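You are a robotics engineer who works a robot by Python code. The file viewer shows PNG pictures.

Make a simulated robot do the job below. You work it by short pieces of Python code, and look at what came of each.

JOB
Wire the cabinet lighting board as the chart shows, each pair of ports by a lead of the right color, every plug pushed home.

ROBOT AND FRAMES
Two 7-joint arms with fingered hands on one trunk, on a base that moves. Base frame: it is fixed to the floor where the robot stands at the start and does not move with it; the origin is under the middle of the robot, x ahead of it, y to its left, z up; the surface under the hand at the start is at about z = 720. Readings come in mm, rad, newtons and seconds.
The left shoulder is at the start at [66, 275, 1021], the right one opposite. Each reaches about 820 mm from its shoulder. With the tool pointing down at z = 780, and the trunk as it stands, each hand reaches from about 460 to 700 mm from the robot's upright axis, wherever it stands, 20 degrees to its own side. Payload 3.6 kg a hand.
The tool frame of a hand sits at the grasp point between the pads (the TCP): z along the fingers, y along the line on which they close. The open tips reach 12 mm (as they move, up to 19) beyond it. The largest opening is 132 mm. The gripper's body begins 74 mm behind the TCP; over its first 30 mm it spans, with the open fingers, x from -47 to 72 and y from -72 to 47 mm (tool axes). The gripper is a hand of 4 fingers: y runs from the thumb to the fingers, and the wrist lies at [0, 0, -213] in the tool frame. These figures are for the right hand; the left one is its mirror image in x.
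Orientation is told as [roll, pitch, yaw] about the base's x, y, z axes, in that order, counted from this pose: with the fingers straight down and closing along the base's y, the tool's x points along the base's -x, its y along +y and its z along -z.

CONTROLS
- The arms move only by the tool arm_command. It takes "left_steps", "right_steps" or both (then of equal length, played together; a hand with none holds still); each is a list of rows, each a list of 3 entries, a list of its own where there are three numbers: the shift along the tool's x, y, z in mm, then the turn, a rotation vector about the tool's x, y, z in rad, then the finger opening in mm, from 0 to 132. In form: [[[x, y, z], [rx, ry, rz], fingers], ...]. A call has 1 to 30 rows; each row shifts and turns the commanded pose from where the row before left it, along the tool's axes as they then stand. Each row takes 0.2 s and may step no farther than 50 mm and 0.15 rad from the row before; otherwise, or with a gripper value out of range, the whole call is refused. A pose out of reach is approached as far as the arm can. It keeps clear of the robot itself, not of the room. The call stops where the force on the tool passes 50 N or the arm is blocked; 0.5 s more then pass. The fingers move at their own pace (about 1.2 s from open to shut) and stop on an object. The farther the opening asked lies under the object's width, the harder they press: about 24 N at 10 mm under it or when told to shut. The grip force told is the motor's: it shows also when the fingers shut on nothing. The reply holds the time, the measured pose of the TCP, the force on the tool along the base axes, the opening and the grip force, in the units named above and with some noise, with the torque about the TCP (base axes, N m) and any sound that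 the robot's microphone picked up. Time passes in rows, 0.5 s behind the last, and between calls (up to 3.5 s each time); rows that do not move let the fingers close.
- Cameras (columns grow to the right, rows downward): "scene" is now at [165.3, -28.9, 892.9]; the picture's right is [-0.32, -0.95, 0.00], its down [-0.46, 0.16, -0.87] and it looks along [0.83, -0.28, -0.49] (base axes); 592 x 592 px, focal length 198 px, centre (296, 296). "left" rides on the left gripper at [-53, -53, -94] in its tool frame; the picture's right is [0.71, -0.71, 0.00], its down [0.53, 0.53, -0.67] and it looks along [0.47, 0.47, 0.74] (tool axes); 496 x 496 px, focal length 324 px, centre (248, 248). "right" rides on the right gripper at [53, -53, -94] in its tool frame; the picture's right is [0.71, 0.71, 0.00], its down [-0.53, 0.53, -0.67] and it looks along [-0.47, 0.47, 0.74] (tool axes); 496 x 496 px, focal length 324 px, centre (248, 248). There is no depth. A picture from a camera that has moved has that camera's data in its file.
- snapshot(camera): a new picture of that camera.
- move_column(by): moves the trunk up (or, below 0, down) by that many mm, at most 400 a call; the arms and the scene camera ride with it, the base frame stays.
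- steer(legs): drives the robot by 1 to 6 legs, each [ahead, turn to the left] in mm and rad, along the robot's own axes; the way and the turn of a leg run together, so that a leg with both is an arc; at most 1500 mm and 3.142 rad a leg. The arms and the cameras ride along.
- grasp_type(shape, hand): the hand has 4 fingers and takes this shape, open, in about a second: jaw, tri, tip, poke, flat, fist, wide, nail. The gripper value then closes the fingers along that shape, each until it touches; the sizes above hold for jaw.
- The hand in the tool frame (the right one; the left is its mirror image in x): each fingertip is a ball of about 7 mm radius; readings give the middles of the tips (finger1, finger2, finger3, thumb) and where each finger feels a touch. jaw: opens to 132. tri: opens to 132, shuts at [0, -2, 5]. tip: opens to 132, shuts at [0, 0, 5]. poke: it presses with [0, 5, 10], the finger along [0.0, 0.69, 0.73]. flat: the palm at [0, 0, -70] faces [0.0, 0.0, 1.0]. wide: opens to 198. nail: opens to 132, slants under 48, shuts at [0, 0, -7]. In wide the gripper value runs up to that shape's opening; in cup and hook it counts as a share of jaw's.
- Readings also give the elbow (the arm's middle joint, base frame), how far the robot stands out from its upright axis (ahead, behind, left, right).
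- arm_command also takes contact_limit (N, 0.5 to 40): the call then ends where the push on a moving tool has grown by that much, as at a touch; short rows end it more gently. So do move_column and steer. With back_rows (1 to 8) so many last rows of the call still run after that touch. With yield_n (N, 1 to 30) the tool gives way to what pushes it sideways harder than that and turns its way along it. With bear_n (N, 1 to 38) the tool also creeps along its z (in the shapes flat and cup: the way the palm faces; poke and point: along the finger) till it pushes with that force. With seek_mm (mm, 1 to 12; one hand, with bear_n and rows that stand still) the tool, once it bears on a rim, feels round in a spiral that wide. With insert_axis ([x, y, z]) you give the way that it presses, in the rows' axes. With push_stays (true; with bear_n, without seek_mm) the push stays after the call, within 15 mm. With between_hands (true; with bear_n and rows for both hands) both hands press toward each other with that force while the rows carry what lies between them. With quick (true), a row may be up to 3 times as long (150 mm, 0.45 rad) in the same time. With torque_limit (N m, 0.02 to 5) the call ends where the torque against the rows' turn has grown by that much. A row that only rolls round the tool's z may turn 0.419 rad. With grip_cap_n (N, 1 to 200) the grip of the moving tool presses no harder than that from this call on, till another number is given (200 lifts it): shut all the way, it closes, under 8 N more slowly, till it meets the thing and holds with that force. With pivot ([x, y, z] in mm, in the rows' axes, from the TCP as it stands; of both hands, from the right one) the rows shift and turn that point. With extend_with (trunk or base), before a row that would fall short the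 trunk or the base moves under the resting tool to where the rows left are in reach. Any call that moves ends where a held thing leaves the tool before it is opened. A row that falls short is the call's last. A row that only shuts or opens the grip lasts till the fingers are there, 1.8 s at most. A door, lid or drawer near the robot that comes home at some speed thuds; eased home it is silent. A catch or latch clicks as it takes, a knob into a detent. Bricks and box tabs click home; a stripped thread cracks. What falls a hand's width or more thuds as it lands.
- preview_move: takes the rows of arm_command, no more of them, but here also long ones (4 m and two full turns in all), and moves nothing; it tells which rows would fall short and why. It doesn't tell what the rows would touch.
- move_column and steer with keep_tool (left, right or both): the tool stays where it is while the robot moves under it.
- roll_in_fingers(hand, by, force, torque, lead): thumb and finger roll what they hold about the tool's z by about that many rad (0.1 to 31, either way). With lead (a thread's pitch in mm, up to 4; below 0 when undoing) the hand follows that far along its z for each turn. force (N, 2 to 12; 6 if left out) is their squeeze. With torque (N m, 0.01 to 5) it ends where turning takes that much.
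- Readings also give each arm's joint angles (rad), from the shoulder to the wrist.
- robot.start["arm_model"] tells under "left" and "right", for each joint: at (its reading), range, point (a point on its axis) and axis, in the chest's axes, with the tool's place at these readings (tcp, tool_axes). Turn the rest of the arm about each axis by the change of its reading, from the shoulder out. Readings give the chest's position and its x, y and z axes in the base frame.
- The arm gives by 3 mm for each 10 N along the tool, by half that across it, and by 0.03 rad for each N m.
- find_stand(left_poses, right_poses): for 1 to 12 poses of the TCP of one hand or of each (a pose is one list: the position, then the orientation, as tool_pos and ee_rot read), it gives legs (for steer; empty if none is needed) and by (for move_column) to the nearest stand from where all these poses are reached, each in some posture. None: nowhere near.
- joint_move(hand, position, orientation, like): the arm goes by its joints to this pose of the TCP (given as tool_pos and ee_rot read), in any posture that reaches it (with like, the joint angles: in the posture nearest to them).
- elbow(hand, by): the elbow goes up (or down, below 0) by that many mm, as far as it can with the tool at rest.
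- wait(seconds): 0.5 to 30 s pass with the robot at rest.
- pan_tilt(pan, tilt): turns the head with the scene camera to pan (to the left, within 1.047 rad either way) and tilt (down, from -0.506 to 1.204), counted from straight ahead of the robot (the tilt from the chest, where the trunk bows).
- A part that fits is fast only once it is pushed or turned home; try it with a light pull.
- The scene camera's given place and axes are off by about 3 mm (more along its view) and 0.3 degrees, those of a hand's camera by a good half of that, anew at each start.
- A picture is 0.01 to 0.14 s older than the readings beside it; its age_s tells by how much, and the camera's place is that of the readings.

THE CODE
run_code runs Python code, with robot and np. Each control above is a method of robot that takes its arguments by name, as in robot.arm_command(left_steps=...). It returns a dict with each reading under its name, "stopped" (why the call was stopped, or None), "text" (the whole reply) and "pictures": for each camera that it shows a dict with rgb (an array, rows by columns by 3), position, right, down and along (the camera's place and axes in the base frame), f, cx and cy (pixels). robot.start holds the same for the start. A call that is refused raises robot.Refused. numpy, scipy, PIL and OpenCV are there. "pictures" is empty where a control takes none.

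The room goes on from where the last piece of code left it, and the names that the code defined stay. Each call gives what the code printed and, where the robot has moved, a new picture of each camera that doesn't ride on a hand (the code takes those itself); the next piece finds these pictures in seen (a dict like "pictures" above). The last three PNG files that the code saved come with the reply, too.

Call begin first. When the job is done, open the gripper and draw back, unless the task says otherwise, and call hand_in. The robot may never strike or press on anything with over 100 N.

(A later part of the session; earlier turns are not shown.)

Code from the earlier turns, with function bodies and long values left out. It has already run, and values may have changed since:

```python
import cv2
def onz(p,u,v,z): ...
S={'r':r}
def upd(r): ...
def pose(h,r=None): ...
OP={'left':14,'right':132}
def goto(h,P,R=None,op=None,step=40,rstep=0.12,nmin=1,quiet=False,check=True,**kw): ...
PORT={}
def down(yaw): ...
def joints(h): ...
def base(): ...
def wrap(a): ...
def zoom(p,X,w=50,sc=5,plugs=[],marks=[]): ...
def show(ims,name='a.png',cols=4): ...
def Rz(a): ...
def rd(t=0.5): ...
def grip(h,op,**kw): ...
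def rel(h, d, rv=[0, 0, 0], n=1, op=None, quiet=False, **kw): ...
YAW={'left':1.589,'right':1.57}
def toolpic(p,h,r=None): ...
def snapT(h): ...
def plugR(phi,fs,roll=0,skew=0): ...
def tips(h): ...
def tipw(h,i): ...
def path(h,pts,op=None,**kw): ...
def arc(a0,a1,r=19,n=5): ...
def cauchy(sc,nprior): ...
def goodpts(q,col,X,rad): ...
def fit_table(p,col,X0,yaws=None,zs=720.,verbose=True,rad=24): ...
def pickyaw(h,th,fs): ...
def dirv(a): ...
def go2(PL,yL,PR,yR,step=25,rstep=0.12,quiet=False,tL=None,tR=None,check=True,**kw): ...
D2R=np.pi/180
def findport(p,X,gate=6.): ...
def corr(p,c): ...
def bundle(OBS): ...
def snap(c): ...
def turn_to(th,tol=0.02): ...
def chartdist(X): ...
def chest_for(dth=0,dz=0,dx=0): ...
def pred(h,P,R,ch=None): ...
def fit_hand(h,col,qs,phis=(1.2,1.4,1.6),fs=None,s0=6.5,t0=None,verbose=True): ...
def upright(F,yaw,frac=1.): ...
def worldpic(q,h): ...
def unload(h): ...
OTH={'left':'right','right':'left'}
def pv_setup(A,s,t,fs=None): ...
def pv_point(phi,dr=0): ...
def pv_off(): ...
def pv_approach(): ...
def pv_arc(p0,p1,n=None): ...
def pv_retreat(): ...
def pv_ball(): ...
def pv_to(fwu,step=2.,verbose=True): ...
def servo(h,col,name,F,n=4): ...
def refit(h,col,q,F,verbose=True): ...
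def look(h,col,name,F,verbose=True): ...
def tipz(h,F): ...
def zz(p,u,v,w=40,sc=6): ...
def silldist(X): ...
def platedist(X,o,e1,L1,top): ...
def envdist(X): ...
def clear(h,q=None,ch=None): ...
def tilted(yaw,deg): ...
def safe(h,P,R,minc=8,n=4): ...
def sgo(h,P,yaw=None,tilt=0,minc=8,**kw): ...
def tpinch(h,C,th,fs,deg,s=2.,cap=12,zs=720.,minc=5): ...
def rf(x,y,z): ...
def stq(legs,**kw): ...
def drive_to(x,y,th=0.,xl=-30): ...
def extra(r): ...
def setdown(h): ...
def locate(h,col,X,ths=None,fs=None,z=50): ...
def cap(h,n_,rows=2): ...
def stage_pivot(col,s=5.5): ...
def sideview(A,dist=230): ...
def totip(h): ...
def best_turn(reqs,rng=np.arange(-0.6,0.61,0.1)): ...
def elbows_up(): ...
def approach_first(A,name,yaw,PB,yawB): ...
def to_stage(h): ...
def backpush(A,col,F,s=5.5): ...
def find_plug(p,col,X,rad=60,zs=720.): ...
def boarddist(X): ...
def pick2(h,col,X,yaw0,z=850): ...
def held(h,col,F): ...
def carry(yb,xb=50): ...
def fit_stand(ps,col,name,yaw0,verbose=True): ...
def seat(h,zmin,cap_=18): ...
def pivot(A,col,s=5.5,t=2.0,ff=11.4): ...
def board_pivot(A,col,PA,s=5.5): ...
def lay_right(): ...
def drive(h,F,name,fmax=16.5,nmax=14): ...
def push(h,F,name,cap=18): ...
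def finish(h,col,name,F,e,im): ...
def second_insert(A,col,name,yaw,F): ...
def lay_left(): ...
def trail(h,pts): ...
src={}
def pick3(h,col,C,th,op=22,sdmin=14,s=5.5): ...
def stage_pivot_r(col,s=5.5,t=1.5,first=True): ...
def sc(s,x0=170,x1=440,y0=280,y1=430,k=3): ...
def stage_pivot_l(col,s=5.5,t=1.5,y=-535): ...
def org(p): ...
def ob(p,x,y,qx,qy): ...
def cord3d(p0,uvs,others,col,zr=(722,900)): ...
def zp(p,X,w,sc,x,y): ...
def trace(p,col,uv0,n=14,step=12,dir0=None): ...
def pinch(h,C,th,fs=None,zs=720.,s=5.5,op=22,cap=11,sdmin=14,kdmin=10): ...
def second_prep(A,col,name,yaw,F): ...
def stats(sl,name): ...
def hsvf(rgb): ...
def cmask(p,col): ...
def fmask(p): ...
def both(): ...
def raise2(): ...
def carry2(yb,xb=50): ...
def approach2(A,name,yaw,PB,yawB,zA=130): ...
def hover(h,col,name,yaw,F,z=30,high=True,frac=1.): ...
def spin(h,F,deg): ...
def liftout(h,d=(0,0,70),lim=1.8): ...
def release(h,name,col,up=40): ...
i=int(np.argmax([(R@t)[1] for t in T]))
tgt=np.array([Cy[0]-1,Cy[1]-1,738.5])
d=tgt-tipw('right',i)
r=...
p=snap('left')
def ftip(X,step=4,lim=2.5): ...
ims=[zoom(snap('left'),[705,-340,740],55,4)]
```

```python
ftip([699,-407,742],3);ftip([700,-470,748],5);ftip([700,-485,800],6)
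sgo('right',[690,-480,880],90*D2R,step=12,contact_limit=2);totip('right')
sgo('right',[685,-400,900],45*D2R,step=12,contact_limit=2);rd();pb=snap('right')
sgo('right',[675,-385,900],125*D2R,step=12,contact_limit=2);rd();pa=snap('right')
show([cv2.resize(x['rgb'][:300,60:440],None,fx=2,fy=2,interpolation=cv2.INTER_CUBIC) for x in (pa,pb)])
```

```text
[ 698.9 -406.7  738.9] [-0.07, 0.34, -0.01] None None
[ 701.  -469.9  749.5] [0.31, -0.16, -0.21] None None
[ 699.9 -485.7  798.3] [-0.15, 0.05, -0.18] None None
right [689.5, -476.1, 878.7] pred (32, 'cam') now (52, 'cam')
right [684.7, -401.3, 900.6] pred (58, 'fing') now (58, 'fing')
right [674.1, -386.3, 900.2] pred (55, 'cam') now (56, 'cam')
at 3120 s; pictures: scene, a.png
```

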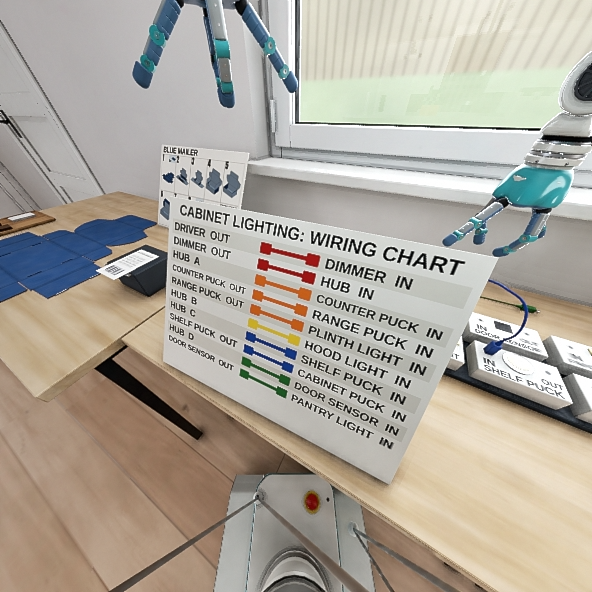

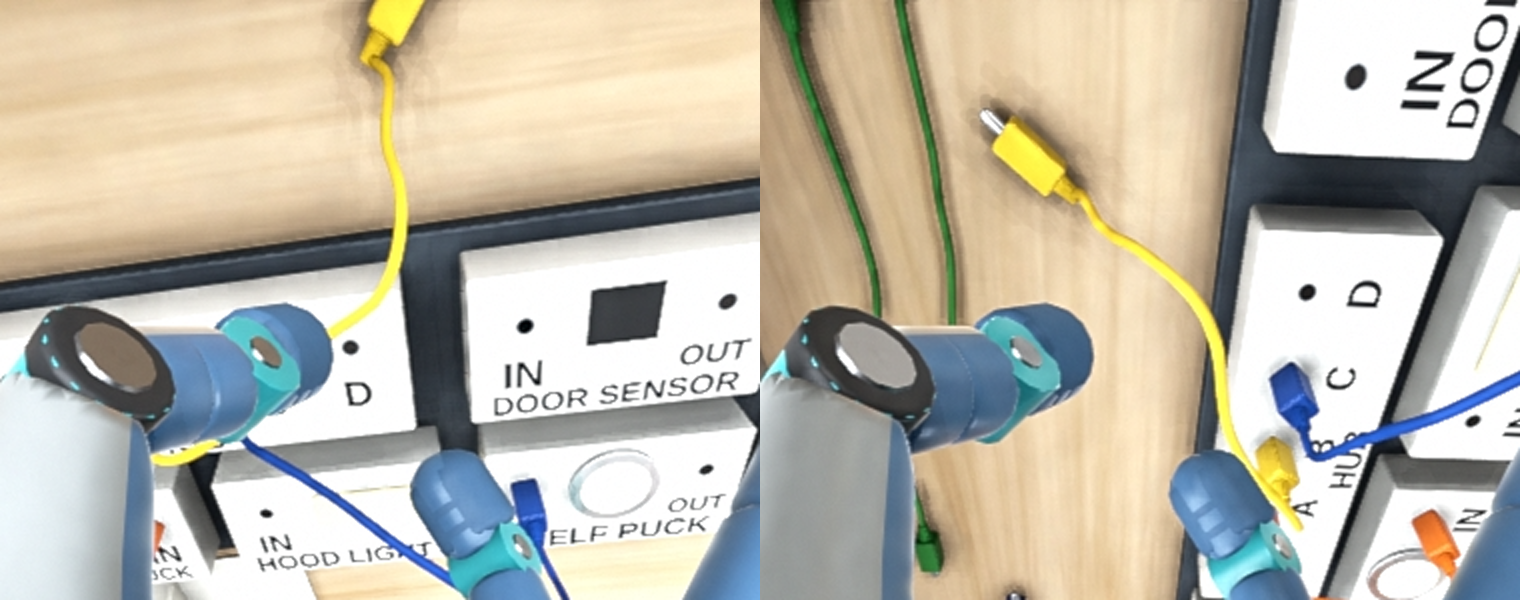

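```python
X=onz(pb,(1030-760)/2+60,157/2,726);C,th=fit_table(pb,'yellow',X)
Cy,thy=C,th
sgo('right',[695,-425,895],100*D2R,step=10,contact_limit=2)
sgo('right',[698,-425,785],100*D2R,step=8,contact_limit=2)
P=Cy-5*dirv(thy)
sgo('right',[P[0],P[1],768],117*D2R,step=6,contact_limit=2);rd()
p=snap('right');C,th=fit_table(p,'yellow',Cy,[thy])
show([zoom(p,C,45,4,[(C,Rz(th))]),p['rgb']]);print(clear('right'),pred('right',[P[0],P[1],731],down(120*D2R)))
```

```text
yellow at 725.8 -406.0 dir -42.5 score 82/152
right [697.7, -425.9, 894.4] pred (45, 'cam') now (46, 'cam')
right [696.2, -423.1, 786.0] pred (27, 'cam') now (37, 'cam')
right [722.8, -401.6, 766.0] pred (26, 'cam') now (27, 'cam')
yellow at 723.6 -404.0 dir -43.0 score 115/218
(27, 'cam') ((36, 'cam'), 0.0, 0.73)
at 3129 s; pictures: scene, a.png
```

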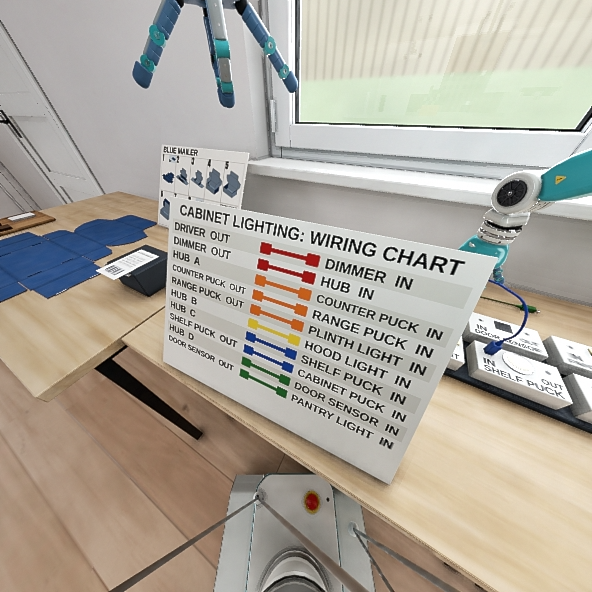

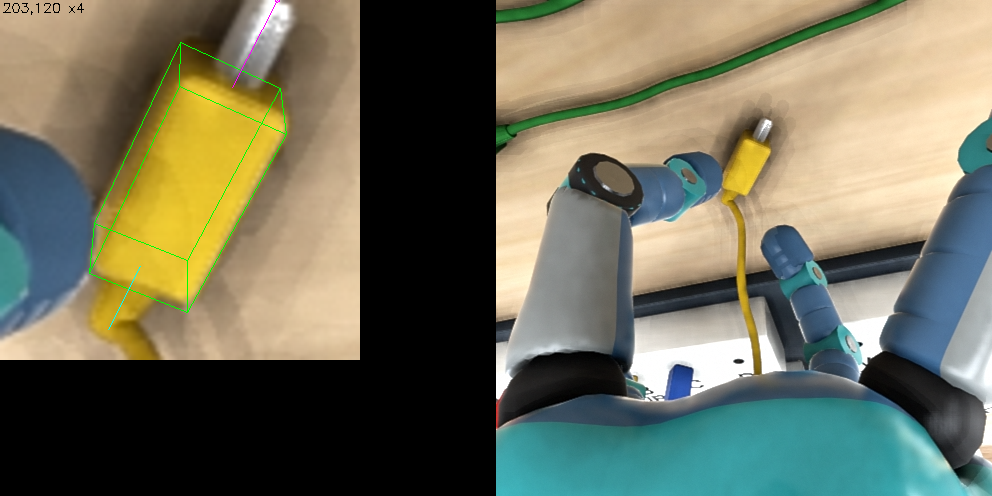

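```python
th2=-54*D2R;C2=C-5*dirv(th)+5*dirv(th2)
pinch('right',C2,th2,s=5,sdmin=5,kdmin=5)
rel('right',[-12,4,40],n=5,contact_limit=3);rd()
p,q=snapT('right');FR=fit_hand('right','yellow',q,phis=(-0.3,0,0.2),t0=-2,s0=5)
show([zoom(q,[0,0,5],55,4,[(FR['C'],FR['R'])]),p['rgb']])
```

```text
right pos [718.2, -399.7, 732.0] rot [-0.003, 0.001, 2.198] F [-0.6, -0.5, 1.9] op 22.2 gf 0.0 elb [518.1, -520.3, 1112.6] stop stopped in row 8 (right hand): the force on the tool changed by as much as was asked; the commanded pose now lies on the row's line, as far along as the tool got
down [718.2, -399.7, 732.0] target [ 720.  -400.6  730. ] [None, None, None, [-0.2, -19.4, 12.6]]
right pos [718.0, -399.3, 732.4] rot [-0.003, 0.001, 2.2] F [1.0, 0.3, 2.2] op 7.9 gf 2.0 elb [518.1, -520.3, 1112.6] stop None
  tips [[91.3, 0.2, -4.5], [-0.3, 11.8, 5.6], [-90.9, -0.7, -5.1], [0.0, -10.9, 6.5]] [None, [-0.5, 9.0, 8.1], None, [0.9, -6.4, 6.4]]
 tip z 726.5 Fz 2.0
right pos [718.2, -399.3, 732.1] rot [-0.003, 0.001, 2.2] F [0.1, -0.3, 1.3] op 7.9 gf 11.0 elb [518.1, -520.3, 1112.6] stop None
  tips [[76.9, 0.2, 3.3], [-0.9, 11.1, 5.1], [-77.1, 0.1, 4.4], [-0.3, -10.7, 5.9]] [None, [-1.4, 7.8, 4.7], None, [-0.4, -6.4, 5.5]]
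right pos [706.0, -395.5, 772.2] rot [-0.001, 0.001, 2.2] F [0.3, 0.1, -0.1] op 7.9 gf 10.7 elb [524.0, -546.1, 1156.2] stop None
right phi 6.2 s 8.5 w 0.7 t -0.5 roll -1.1 skew -4.4 score 105/219 mid [-0.6  0.2  5.5] axis [ 0.991 -0.078  0.108] tip [30.7 -1.5  8.4]
at 3141 s; pictures: scene, a.png
```

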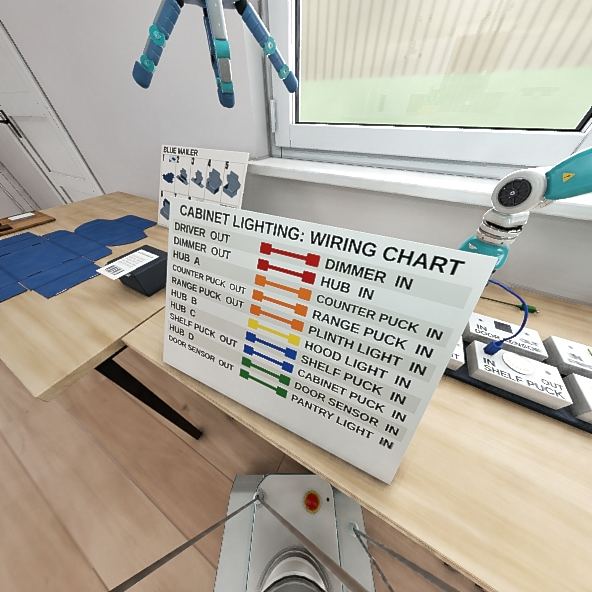

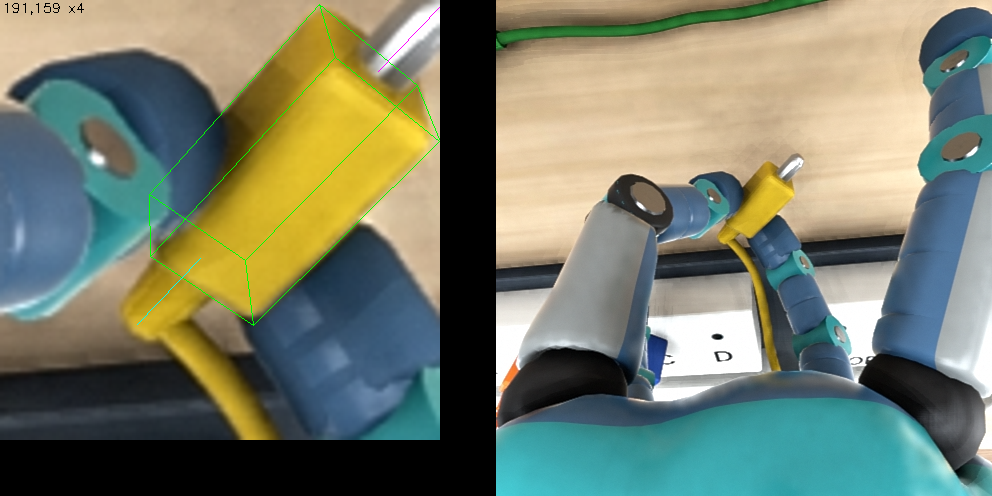

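```python
sgo('right',[712,-400,750],118*D2R,step=6)
P,R=pose('right');r=goto('right',[P[0],P[1],733.5],down(118*D2R),step=2,contact_limit=2.5,quiet=True)
grip('right',24,n=3);rel('right',[0,0,22],n=3,quiet=True);rd()
p=snap('right');C,th=fit_table(p,'yellow',P[:2]+8*dirv(-62*D2R)[:2],[-62*D2R]);im=zoom(p,C,50,4,[(C,Rz(th))]);show([im,p['rgb']])
assert abs(wrap(th+58*D2R))<0.3
pinch('right',C,th,s=3.5,sdmin=5,kdmin=5)
rel('right',[-8,4,40],n=5,contact_limit=3);rd()
p,q=snapT('right');FR=fit_hand('right','yellow',q,phis=(-0.3,0,0.2),t0=-2,s0=5)
show([im,zoom(q,[0,0,5],55,4,[(FR['C'],FR['R'])]),p['rgb']])
```

```text
right [713.4, -400.9, 751.0] pred (33, 'cam') now (44, 'cam')
right pos [711.9, -400.4, 732.2] rot [-0.003, 0.004, 2.057] F [0.2, 0.7, 0.5] op 23.2 gf 0.0 elb [514.7, -526.9, 1121.5] stop None
  tips [[95.8, 0.1, -8.5], [-0.1, 18.2, 5.6], [-95.5, 0.3, -8.9], [0.0, -18.3, 6.7]] [None, [-2.5, 17.3, 12.8], None, None]
yellow at 716.9 -407.2 dir -55.5 score 145/253
right pos [711.4, -404.8, 734.0] rot [-0.002, -0.001, 2.172] F [-0.6, 0.5, 1.5] op 21.6 gf 0.1 elb [518.2, -530.7, 1116.8] stop stopped in row 7 (right hand): the force on the tool changed by as much as was asked; the commanded pose now lies on the row's line, as far along as the tool got
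down [711.4, -404.8, 734.0] target [ 714.9 -404.4  730. ] [None, [0.6, 18.0, 13.6], None, [-0.3, -19.0, 12.8]]
right pos [711.4, -405.8, 733.4] rot [-0.002, 0.001, 2.172] F [0.6, -0.2, 1.1] op 6.6 gf 2.4 elb [516.7, -531.3, 1122.6] stop None
  tips [[90.2, -0.2, -5.3], [0.0, 11.9, 6.4], [-91.8, 1.0, -6.0], [0.0, -10.0, 6.0]] [None, [0.3, 7.9, 5.9], None, [0.5, -6.0, 7.6]]
 tip z 727.2 Fz 0.5
right pos [711.4, -405.8, 733.1] rot [-0.001, -0.001, 2.172] F [-0.6, 1.4, -0.3] op 6.4 gf 10.9 elb [516.7, -531.3, 1122.6] stop None
  tips [[84.3, -0.1, 0.2], [-0.4, 11.2, 5.0], [-77.6, -0.2, 2.1], [0.0, -10.0, 6.0]] [None, [-0.1, 7.1, 4.7], None, [0.0, -5.7, 6.2]]
right pos [702.4, -399.3, 771.5] rot [-0.001, 0.001, 2.172] F [0.3, -0.7, 0.2] op 6.4 gf 10.9 elb [519.5, -553.6, 1158.7] stop None
right phi 5.8 s 4.6 w 0.3 t -0.1 roll -1.2 skew -0.8 score 90/205 mid [-0.2  0.6  5.5] axis [ 0.995 -0.013  0.101] tip [27.3  0.5  8.2]
at 3159 s; pictures: scene, a.png
```

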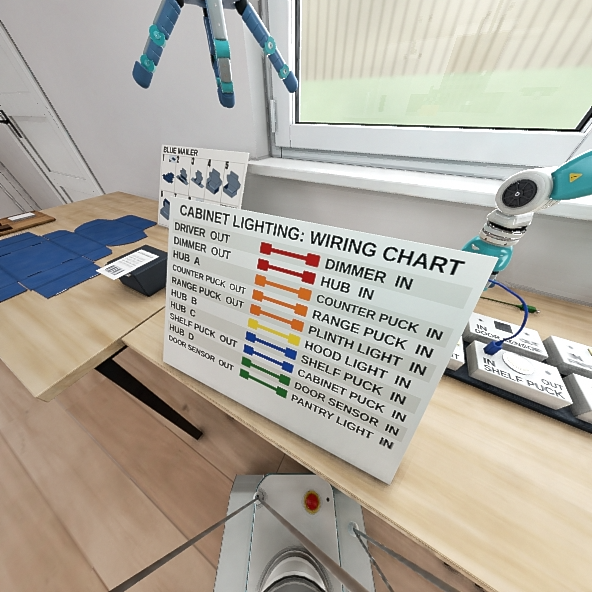

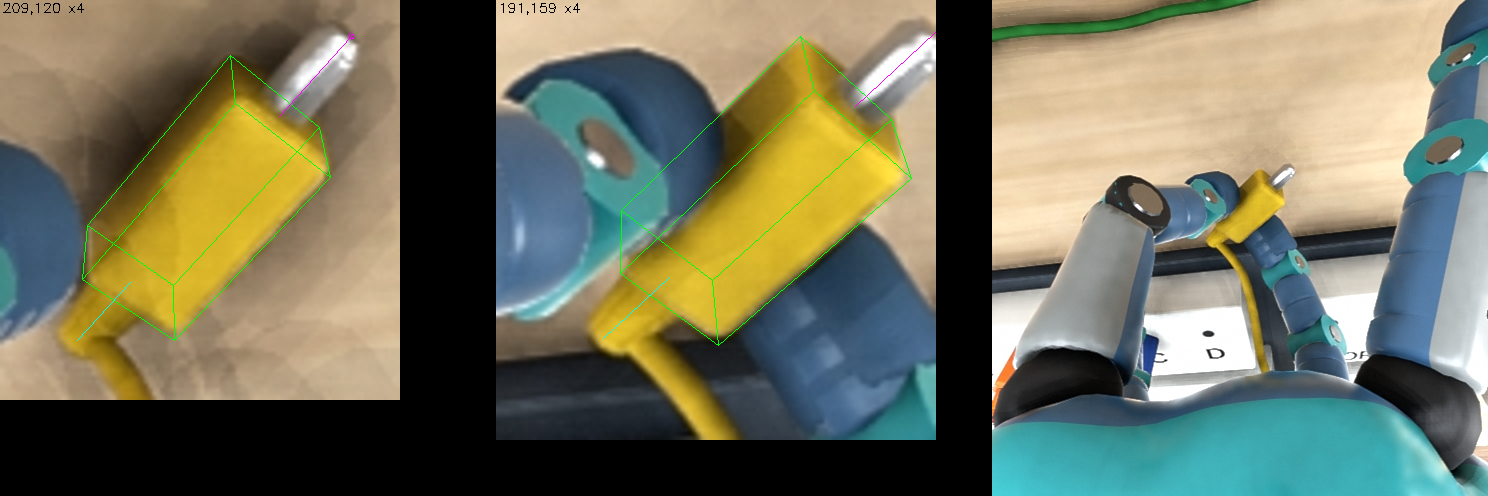

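```python
sgo('right',[688,-385,810],100*D2R,step=8,contact_limit=2.5)
sgo('right',[680,-370,915],85*D2R,step=8,contact_limit=2.5)
sgo('right',[640,-345,940],45*D2R,step=8,contact_limit=2.5)
assert S['r']['right_opening']>3
def board_pivot(A,col,PA,s=5.5,t=1.0):
    B=OTH[A];sg=1 if A=='right' else -1;PA=np.array(PA,float)
    yA=(-10 if A=='right' else 188)*D2R;yB=yA+sg*135*D2R;dB=dirv(yB)*sg
    Pb=pose(B)[0];zb=max(935,PA[2]+25)
    if Pb[2]<zb: sgo(B,[max(Pb[0],555),Pb[1]+sg*15,zb],None,step=10,contact_limit=2.5)
    PB=PA+dB*170+[0,0,25];PB[0]=max(PB[0],560)
    best_turn([(A,PA,down(yA)),(B,PA+dB*140-[0,0,35],down(yB))])
    sgo(B,[PB[0],max(sg*PB[1]+30,sg*(pose(A)[0][1])+200)*sg,PB[2]],yB)
    Pa=pose(A)[0];sgo(A,[Pa[0],Pa[1]+np.clip(PA[1]-Pa[1],-15,15),PA[2]],None,step=15)
    sgo(A,PA,yA,step=15)
    sgo(B,PB+[0,sg*30,0],yB)
    upd(robot.grasp_type(shape='wide',hand=B));OP[B]=198;rd()
    return pivot(A,col,s,t)
FR,ims=board_pivot('right','yellow',[628,-340,940],4.6)
show(ims+[snap('right')['rgb']]); print(FR['phi']/D2R,FR['score'],FR['tip'])
```

```text
right [690.0, -386.4, 810.9] pred (29, 'cam') now (38, 'cam')
right [679.7, -369.9, 914.0] pred (42, 'cam') now (85, 'cam')
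right [639.9, -345.1, 941.3] pred (104, 'cam') now (120, 'fing')
turn -0.4 [((107, 'fing'), 0.0, 1.01), ((69, 'hand'), 0.0, 1.15)]
base [  62.5   -249.1      0.061] (114, 'fing') (116, 'fing')
left [556.7, -137.5, 965.0] pred (52, 'fing') now (60, 'fing')
right [643.0, -339.4, 939.5] pred (116, 'fing') now (117, 'fing')
right [628.3, -339.6, 940.2] pred (103, 'fing') now (107, 'fing')
left [560.6, -171.6, 965.2] pred (61, 'fing') now (63, 'fing')
start ball [13.9 -0.5 17.8] clear (40, 'fing') (107, 'fing')
end ball [ 11.6  -0.7 -12. ] op 4.6
right phi 83.9 s 2.3 w -0.2 t 2.9 roll -0.1 skew -6.5 score 64/230 mid [-0.2  0.9  4.9] axis [ 0.106 -0.114  0.988] tip [-0.4 -2.1 30.3]
83.90381390608256 64.30502216914863 [-0.393 -2.095 30.261]
at 3197 s; pictures: scene, a.png
```

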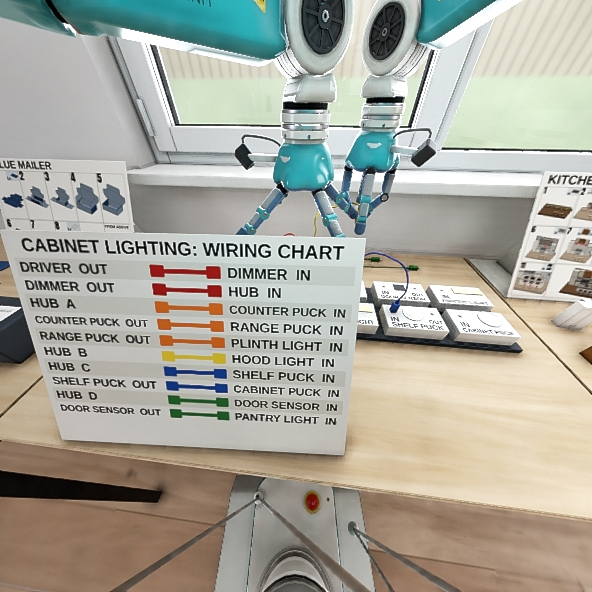

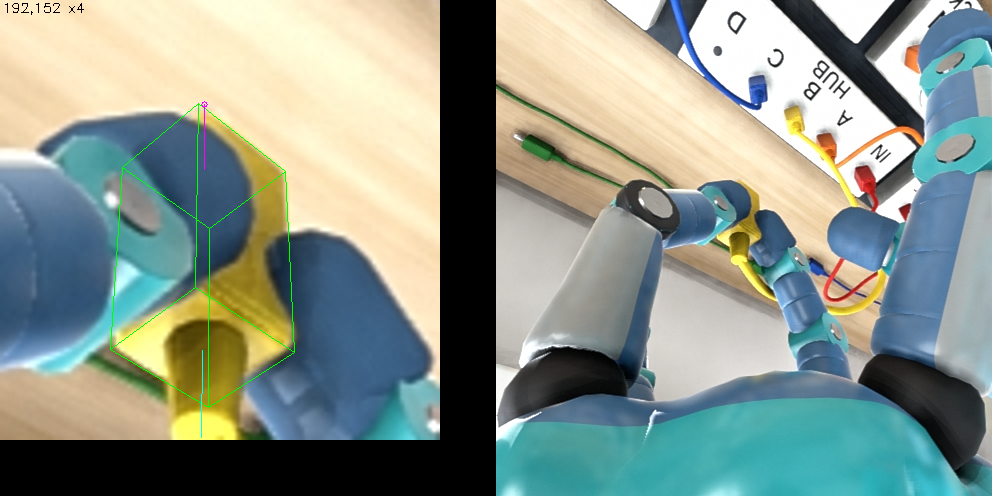

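```python
Pb=pose('left')[0];sgo('left',[max(Pb[0],565),Pb[1]+50,Pb[2]+50],None,step=15,contact_limit=3)
sgo('left',[535,-30,1090],None,step=30)
Ri=upright(FR,-4*D2R);Pi=PORT['hoodIN']-Ri@FR['tip']-[0,0,14]
for d in (-0.2,-0.1,0,0.1,0.2,0.3): print(d,pred('right',Pi,Ri,chest_for(d)))
print(joints('right'),[j['range'] for j in robot.start['arm_model']['right']['joints']] if 'joints' in robot.start['arm_model']['right'] else robot.start['arm_model']['right'].keys())
```

```text
left [565.2, -178.0, 980.8] pred (27, 'fing') now (40, 'fing')
left [534.5, -29.5, 1091.2] pred (47, 'fing') now (113, 'fing')
-0.2 ((32, 'fore'), 0.0, 1.14)
-0.1 ((35, 'fore'), 0.0, 1.29)
0 ((35, 'fore'), 0.0, 1.41)
0.1 ((35, 'fore'), 0.0, 1.55)
0.2 ((57, 'fore'), 17.3, 1.56)
0.3 ((70, 'hand'), 27.9, 1.62)
[ 1.665  0.501 -1.822  1.082 -1.171  1.182  2.604] dict_keys(['at', 'range', 'point', 'axis', 'slides', 'tcp', 'tool_axes'])
at 3202 s; pictures: scene
```

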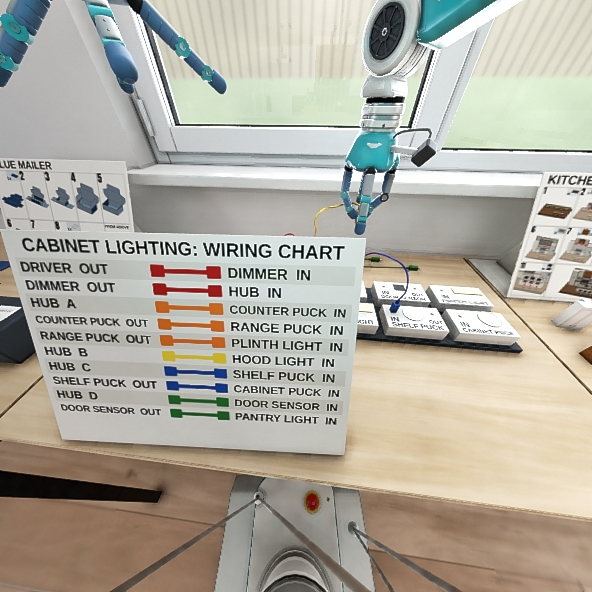

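```python
sgo('right',[548,-312,920],-4*D2R,step=10,contact_limit=2.5)
FR=held('right','yellow',FR)
hover('right','yellow','hoodIN',-4*D2R,FR)
FR,e,im=servo('right','yellow','hoodIN',FR)
pl=snap('left')
show([im,snap('right')['rgb'],zoom(pl,[580,-300,790],70,4)]);print(e,clear('right'),S['r']['right_opening'],S['r'].get('right_touch'))
```

```text
right [547.7, -312.4, 919.5] pred (57, 'fing') now (56, 'fing')
right refit phi 84.2 s 2.5 t 2.9 skew -7.1 score 71 (was 64) tip [-0.6 -2.4 30.4]
pred ((36, 'fore'), 0.0, 1.42)
spare tips when seated [array([ 459., -301.,  770.]), array([ 610., -313.,  785.])]
clear (113, 'fing') (37, 'hand')
right refit phi 84.4 s 2.5 t 2.8 skew -6.4 score 86 (was 71) tip [-0.5 -2.  30.4]
  hole seen [ 538.1 -306.2  762. ] tip [ 538.  -306.3  774. ] err [  0.1   0.  -12. ] axis [ 0.01  0.01 -1.  ]
[  0.09    0.048 -11.959] (37, 'hand') 4.6 [None, [-0.2, 8.0, 6.2], None, [-0.9, -4.7, 4.6]]
at 3213 s; pictures: scene, a.png
```

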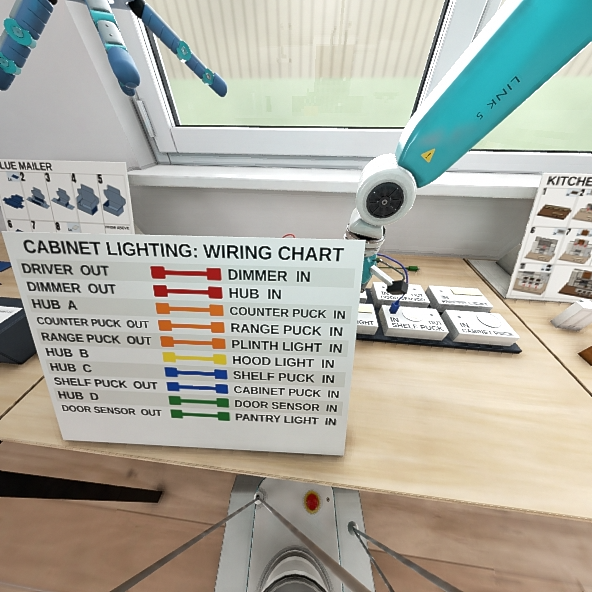

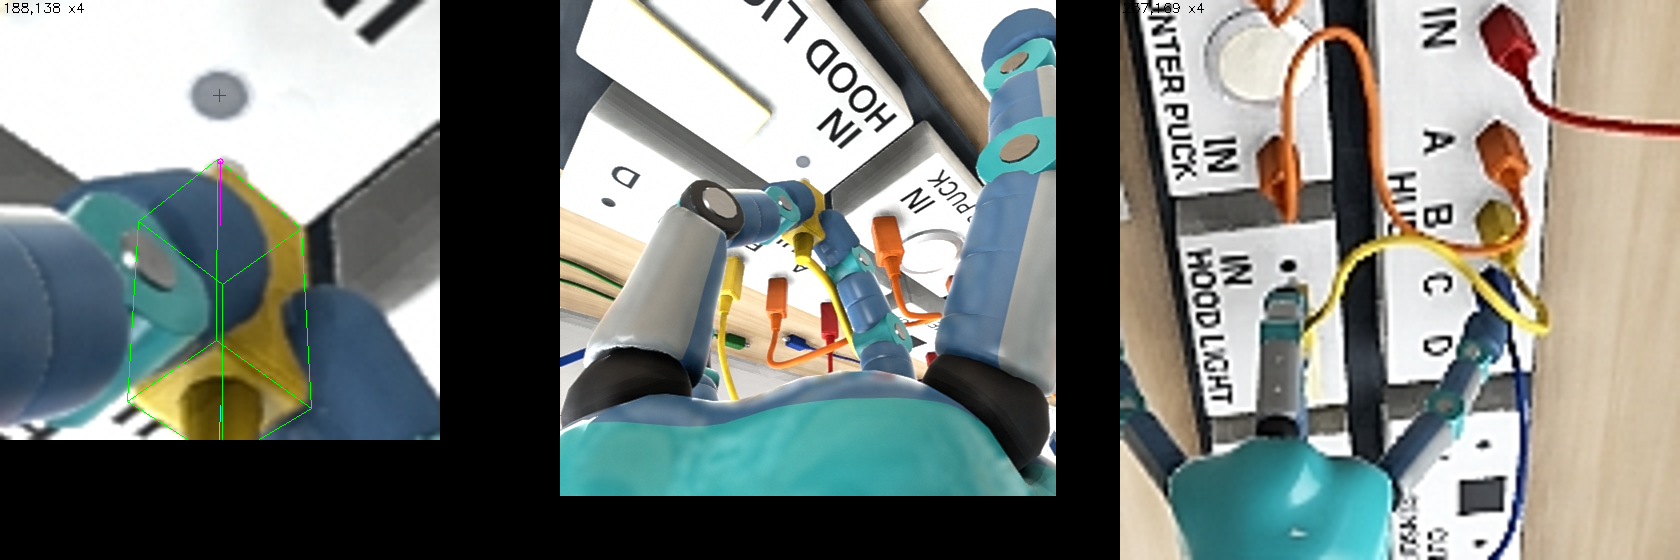

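```python
ok=finish('right','yellow','hoodIN',FR,e,im)
pl=snap('left');show([zoom(pl,[580,-300,790],70,4)],'b.png')
```

```text
right pos [533.1, -309.0, 790.2] rot [0.125, -0.102, -0.077] F [-0.1, -1.8, 0.5] op 4.6 gf 13.7 elb [429.8, -476.9, 1241.3] stop stopped in row 11 (right hand): the force on the tool changed by as much as was asked; the commanded pose now lies on the row's line, as far along as the tool got
first depth 2.0 [-0.33, -0.95, 0.32]
['2.0/-1.2,-2.7,4.0', '3.6/-0.5,-2.6,5.6', '4.1/-1.0,-1.8,8.1', '4.2/-1.2,-1.1,8.1', '4.8/-1.6,-1.2,9.6', '8.5/-0.8,-0.2,7.4', '10.1/-1.1,-0.4,8.6 snap', '10.2/-0.9,-1.6,10.8', '10.4/-0.8,-1.6,12.5'] snap True
unloaded [2.69 1.47 0.58] [533.9, -309.5, 783.4]
lift [534.8, -310.0, 821.1] [-0.46, 0.2, -0.11] None   
hoodIN tilt [-0.6  3.5] yaw -3 gap -3.4 off [0.8 0. ] score 111
(38, 'hand') ['driverOUT', 'dimIN', 'dimOUT', 'hubIN', 'counterIN', 'hubA', 'counterOUT', 'rangeIN', 'plinthIN', 'rangeOUT', 'hubB', 'hubC', 'shelfIN', 'hoodIN']
at 3236 s; pictures: scene, a.png, b.png
```

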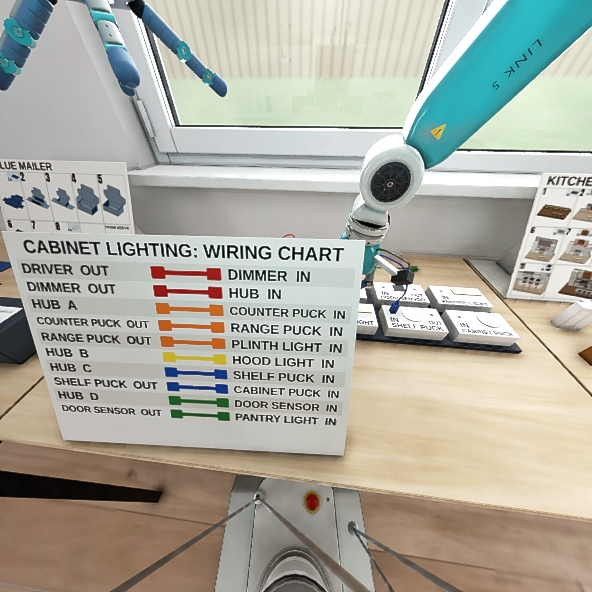

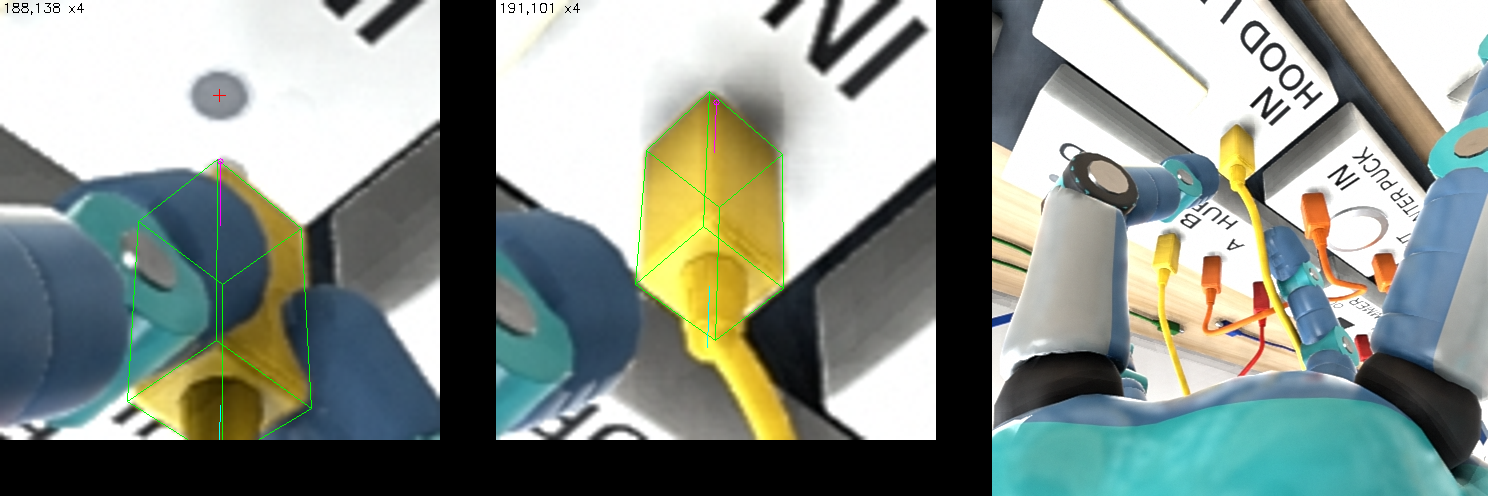

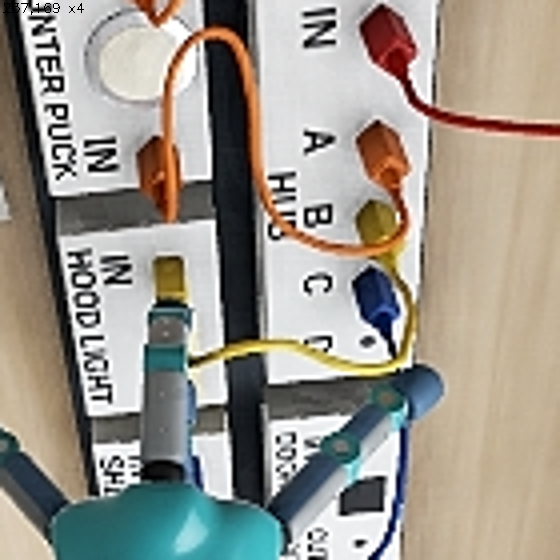

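```python
ims=[]
for d in [(0,-6,25),(4,-6,30),(6,-6,35)]:
    st=liftout('right',d,1.6);ims.append(zoom(snap('left'),[580,-300,815],70,4))
    if st: break
show(ims)
```

```text
lift [535.5, -316.4, 848.1] [0.03, -0.35, 0.18] None   
lift [537.7, -324.2, 876.6] [0.36, -0.25, 0.01] None   
lift [545.5, -329.1, 912.6] [-0.02, 0.01, -0.23] None
at 3243 s; pictures: scene, a.png
```

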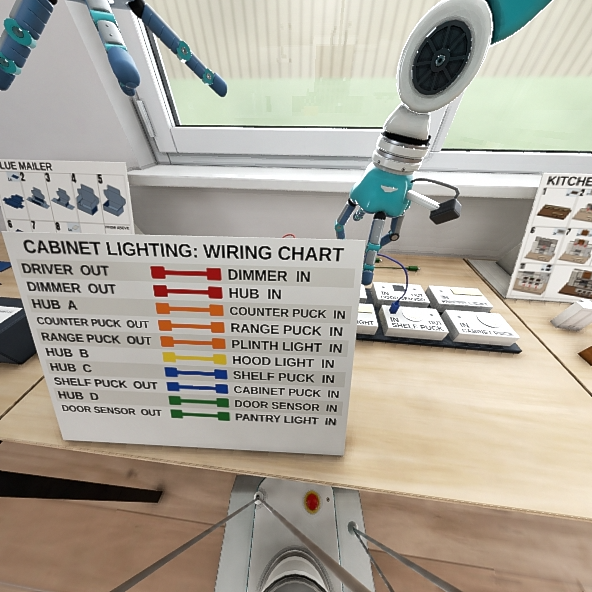

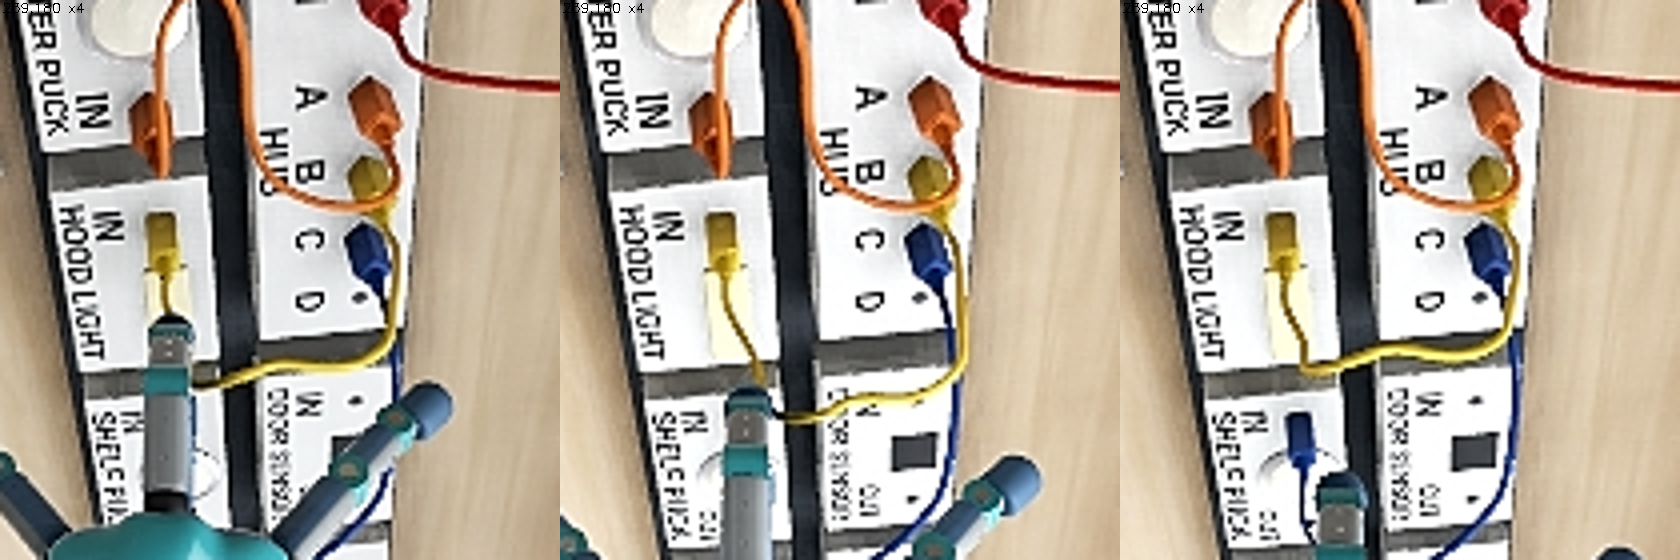

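```python
sgo('right',[570,-340,1000],45*D2R,step=15)
upd(robot.elbow(hand='right',by=60.))
sgo('left',[520,120,1090],135*D2R)
stq([[0,0.38]],keep_tool='both');print(base())
sgo('right',[680,-210,990],45*D2R,step=15);rd();pa=snap('right')
sgo('right',[680,-140,990],110*D2R,step=15);rd();pb=snap('right')
pl=snap('left')
show([cv2.resize(x['rgb'][:380],None,fx=1.25,fy=1.25,interpolation=cv2.INTER_CUBIC) for x in (pa,pb,pl)])
```

```text
right [569.9, -339.7, 1000.8] pred (50, 'fing') now (111, 'fing')
left [519.1, 118.9, 1087.2] pred (111, 'fing') now (110, 'fing')
[  66.5   -264.8      0.436]
right [678.1, -209.8, 991.3] pred (82, 'fing') now (87, 'fing')
right [682.0, -142.2, 990.5] pred (104, 'fing') now (111, 'fing')
at 3258 s; pictures: scene, a.png
```

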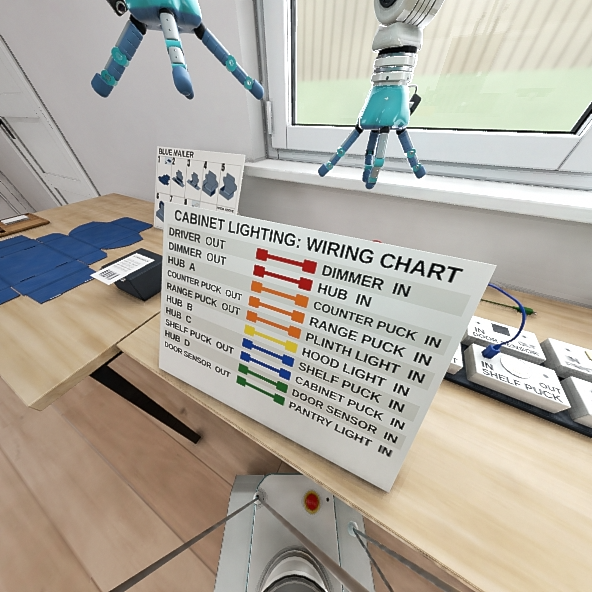

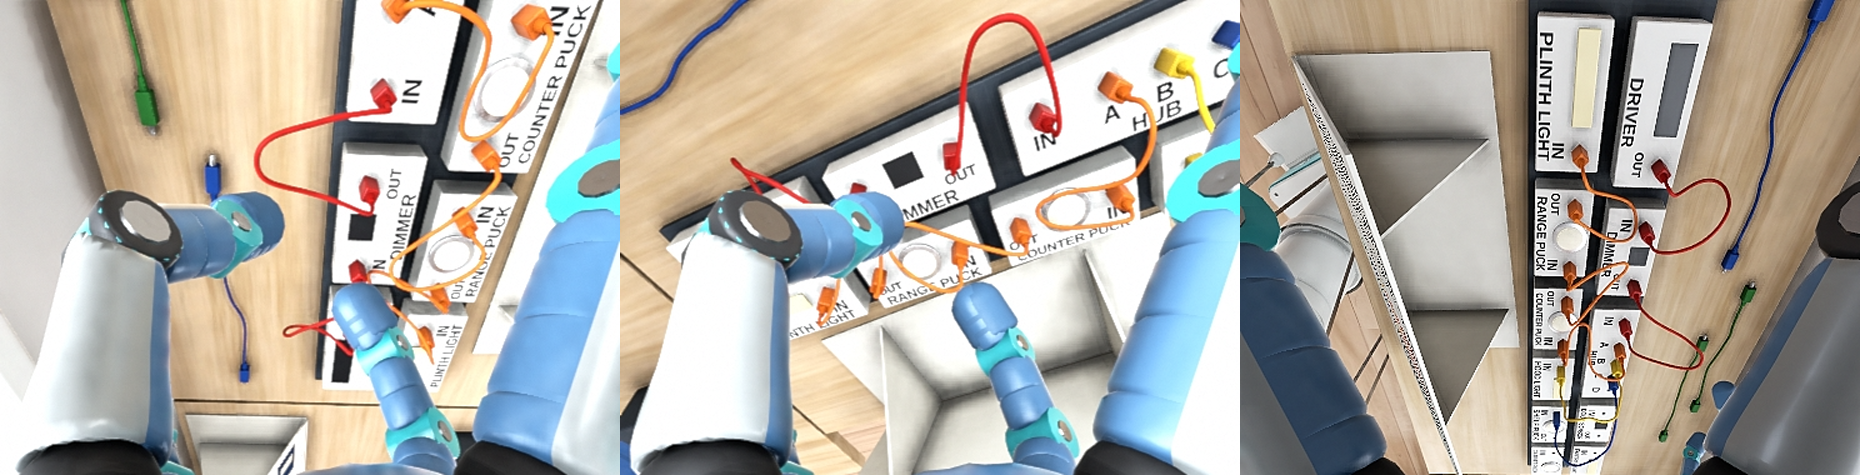

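```python
k=1.25
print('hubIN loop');W1=cord3d(pa,np.array([(340,118),(300,126),(270,138),(258,160),(268,183),(300,197),(340,207)])/k,[pb,pl],'red',(770,920))
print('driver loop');W2=cord3d(pl,np.array([(1690-1240,186),(1712-1240,180),(1728-1240,195),(1727-1240,220),(1710-1240,241),(1685-1240,251)])/k,[pa,pb],'red',(770,920))
C,th=fit_table(pa,'blue',onz(pa,212/k,178/k,726));Cb,thb=C,th
P=C-4*dirv(th)
for d in (0,0.1,0.2):
    for yw,z in ((90,732),(90,800)):
        print(d,yw,z,pred('right',[P[0],P[1],z],down(yw*D2R),chest_for(d)))
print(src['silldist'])
```

```text
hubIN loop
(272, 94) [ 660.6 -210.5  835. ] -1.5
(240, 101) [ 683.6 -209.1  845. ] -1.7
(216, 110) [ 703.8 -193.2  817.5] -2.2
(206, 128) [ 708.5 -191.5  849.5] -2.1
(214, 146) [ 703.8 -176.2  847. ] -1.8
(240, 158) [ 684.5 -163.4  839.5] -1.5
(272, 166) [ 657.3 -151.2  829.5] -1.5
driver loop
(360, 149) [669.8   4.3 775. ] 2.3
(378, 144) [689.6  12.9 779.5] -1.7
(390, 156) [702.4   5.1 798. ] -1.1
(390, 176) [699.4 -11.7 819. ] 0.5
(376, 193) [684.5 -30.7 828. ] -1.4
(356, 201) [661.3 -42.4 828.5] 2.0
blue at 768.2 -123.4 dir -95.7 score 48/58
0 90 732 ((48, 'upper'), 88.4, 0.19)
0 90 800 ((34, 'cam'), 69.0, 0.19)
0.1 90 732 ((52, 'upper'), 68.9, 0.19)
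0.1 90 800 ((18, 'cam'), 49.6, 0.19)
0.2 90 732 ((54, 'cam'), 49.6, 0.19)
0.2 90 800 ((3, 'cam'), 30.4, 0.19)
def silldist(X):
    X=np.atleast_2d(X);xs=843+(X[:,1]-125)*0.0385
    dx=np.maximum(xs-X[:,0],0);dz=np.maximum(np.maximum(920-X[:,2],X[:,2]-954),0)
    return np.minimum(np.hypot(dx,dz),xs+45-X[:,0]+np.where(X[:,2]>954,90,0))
at 3258 s; pictures: none, as the robot has not moved
```

```python
Cl,thl=fit_table(pl,'blue',onz(pl,(1820-1240)/k,10/k,726))
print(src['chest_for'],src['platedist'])
b0=base()
for hd in (-0.5,-0.6,-0.7,-0.8,-0.9):
    ch=chest_for(hd-b0[2])
    print(hd,ch[0].round(0),pred('left',[767,152,731],down(90*D2R),ch),pred('left',[735,115,850],down(100*D2R),ch))
```

```text
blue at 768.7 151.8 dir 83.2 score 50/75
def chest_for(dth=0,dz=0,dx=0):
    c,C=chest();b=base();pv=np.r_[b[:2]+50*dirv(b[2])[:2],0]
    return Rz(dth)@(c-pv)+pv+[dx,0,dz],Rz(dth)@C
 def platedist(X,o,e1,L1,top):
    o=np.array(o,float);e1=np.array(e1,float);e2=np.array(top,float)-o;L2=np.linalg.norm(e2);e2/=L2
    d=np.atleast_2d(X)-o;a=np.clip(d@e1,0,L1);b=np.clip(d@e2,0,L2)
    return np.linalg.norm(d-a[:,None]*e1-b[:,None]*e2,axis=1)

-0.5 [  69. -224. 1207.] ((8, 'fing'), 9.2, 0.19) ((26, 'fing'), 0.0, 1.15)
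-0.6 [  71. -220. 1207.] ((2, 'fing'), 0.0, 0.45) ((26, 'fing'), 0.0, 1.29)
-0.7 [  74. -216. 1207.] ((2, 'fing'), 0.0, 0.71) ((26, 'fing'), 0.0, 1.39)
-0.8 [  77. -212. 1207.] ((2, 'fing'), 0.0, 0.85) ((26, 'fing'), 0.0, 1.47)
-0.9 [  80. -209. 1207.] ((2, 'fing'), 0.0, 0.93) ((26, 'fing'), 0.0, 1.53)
at 3258 s; pictures: none, as the robot has not moved
```

```python
totip('left')
sgo('right',[560,-250,1110],60*D2R,step=20)
go2(rf(470,190,1130),135*D2R+base()[2],rf(430,-200,1130),45*D2R+base()[2],quiet=True)
stq([[-20,0]])
turn_to(-0.76,0.04);print(base(),pose('left')[0],pose('right')[0],YAW)
sgo('left',[620,-150,1110],100*D2R,step=25)
sgo('left',[700,100,1060],100*D2R,step=25)
upd(robot.elbow(hand='left',by=60.))
for P,yw in (([767,150,731],85),([735,115,850],100),([738,115,790],100)): print(pred('left',P,down(yw*D2R)))
p=snap('left');show([p['rgb']])
```

```text
right [559.3, -247.1, 1112.2] pred (146, 'fing') now (148, 'fing')
[  81.7   -233.5     -0.729] [ 567.5 -405.9 1129.4] [ 277.3 -669.1 1128.4] {'left': np.float64(1.627194490192345), 'right': np.float64(0.05639816339744841)}
left [616.5, -149.3, 1112.6] pred (181, 'fing') now (200, 'fing')
left [702.2, 95.6, 1055.8] pred (143, 'fing') now (140, 'fing')
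((25, 'fore'), 0.0, 0.78)
((36, 'cam'), 0.0, 1.43)
((39, 'cam'), 0.0, 1.28)
at 3279 s; pictures: scene, a.png
```

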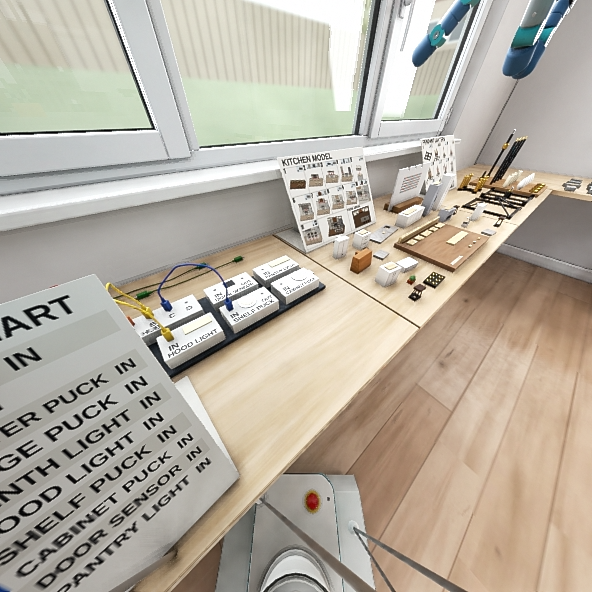

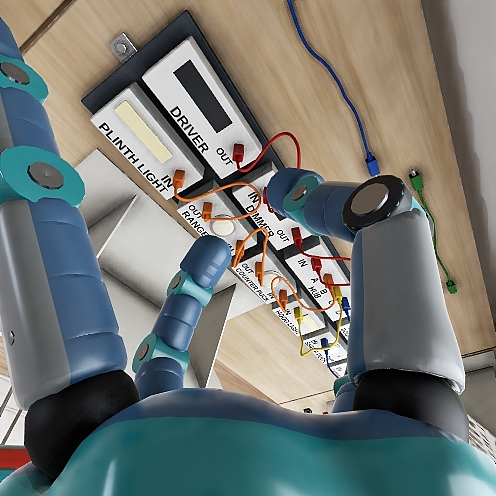

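```python
sgo('left',[725,122,900],95*D2R,step=15,contact_limit=3)
sgo('left',[735,128,790],92*D2R,step=10,contact_limit=3)
sgo('left',[764,147,772],86*D2R,step=6,contact_limit=3);rd()
p=snap('left');C,th=fit_table(p,'blue',Cl,[thl,thl+np.pi])
show([zoom(p,C,45,4,[(C,Rz(th))]),p['rgb']]);print(clear('left'),pred('left',[C[0],C[1]-4,731],down(th)))
```

```text
left [724.2, 126.1, 898.9] pred (57, 'cam') now (59, 'fing')
left [735.3, 126.5, 789.3] pred (30, 'cam') now (32, 'fing')
left [766.2, 148.6, 772.8] pred (23, 'cam') now (22, 'cam')
blue at 768.3 156.5 dir 83.2 score 72/134
(22, 'cam') ((24, 'fore'), 0.0, 0.76)
at 3293 s; pictures: scene, a.png
```

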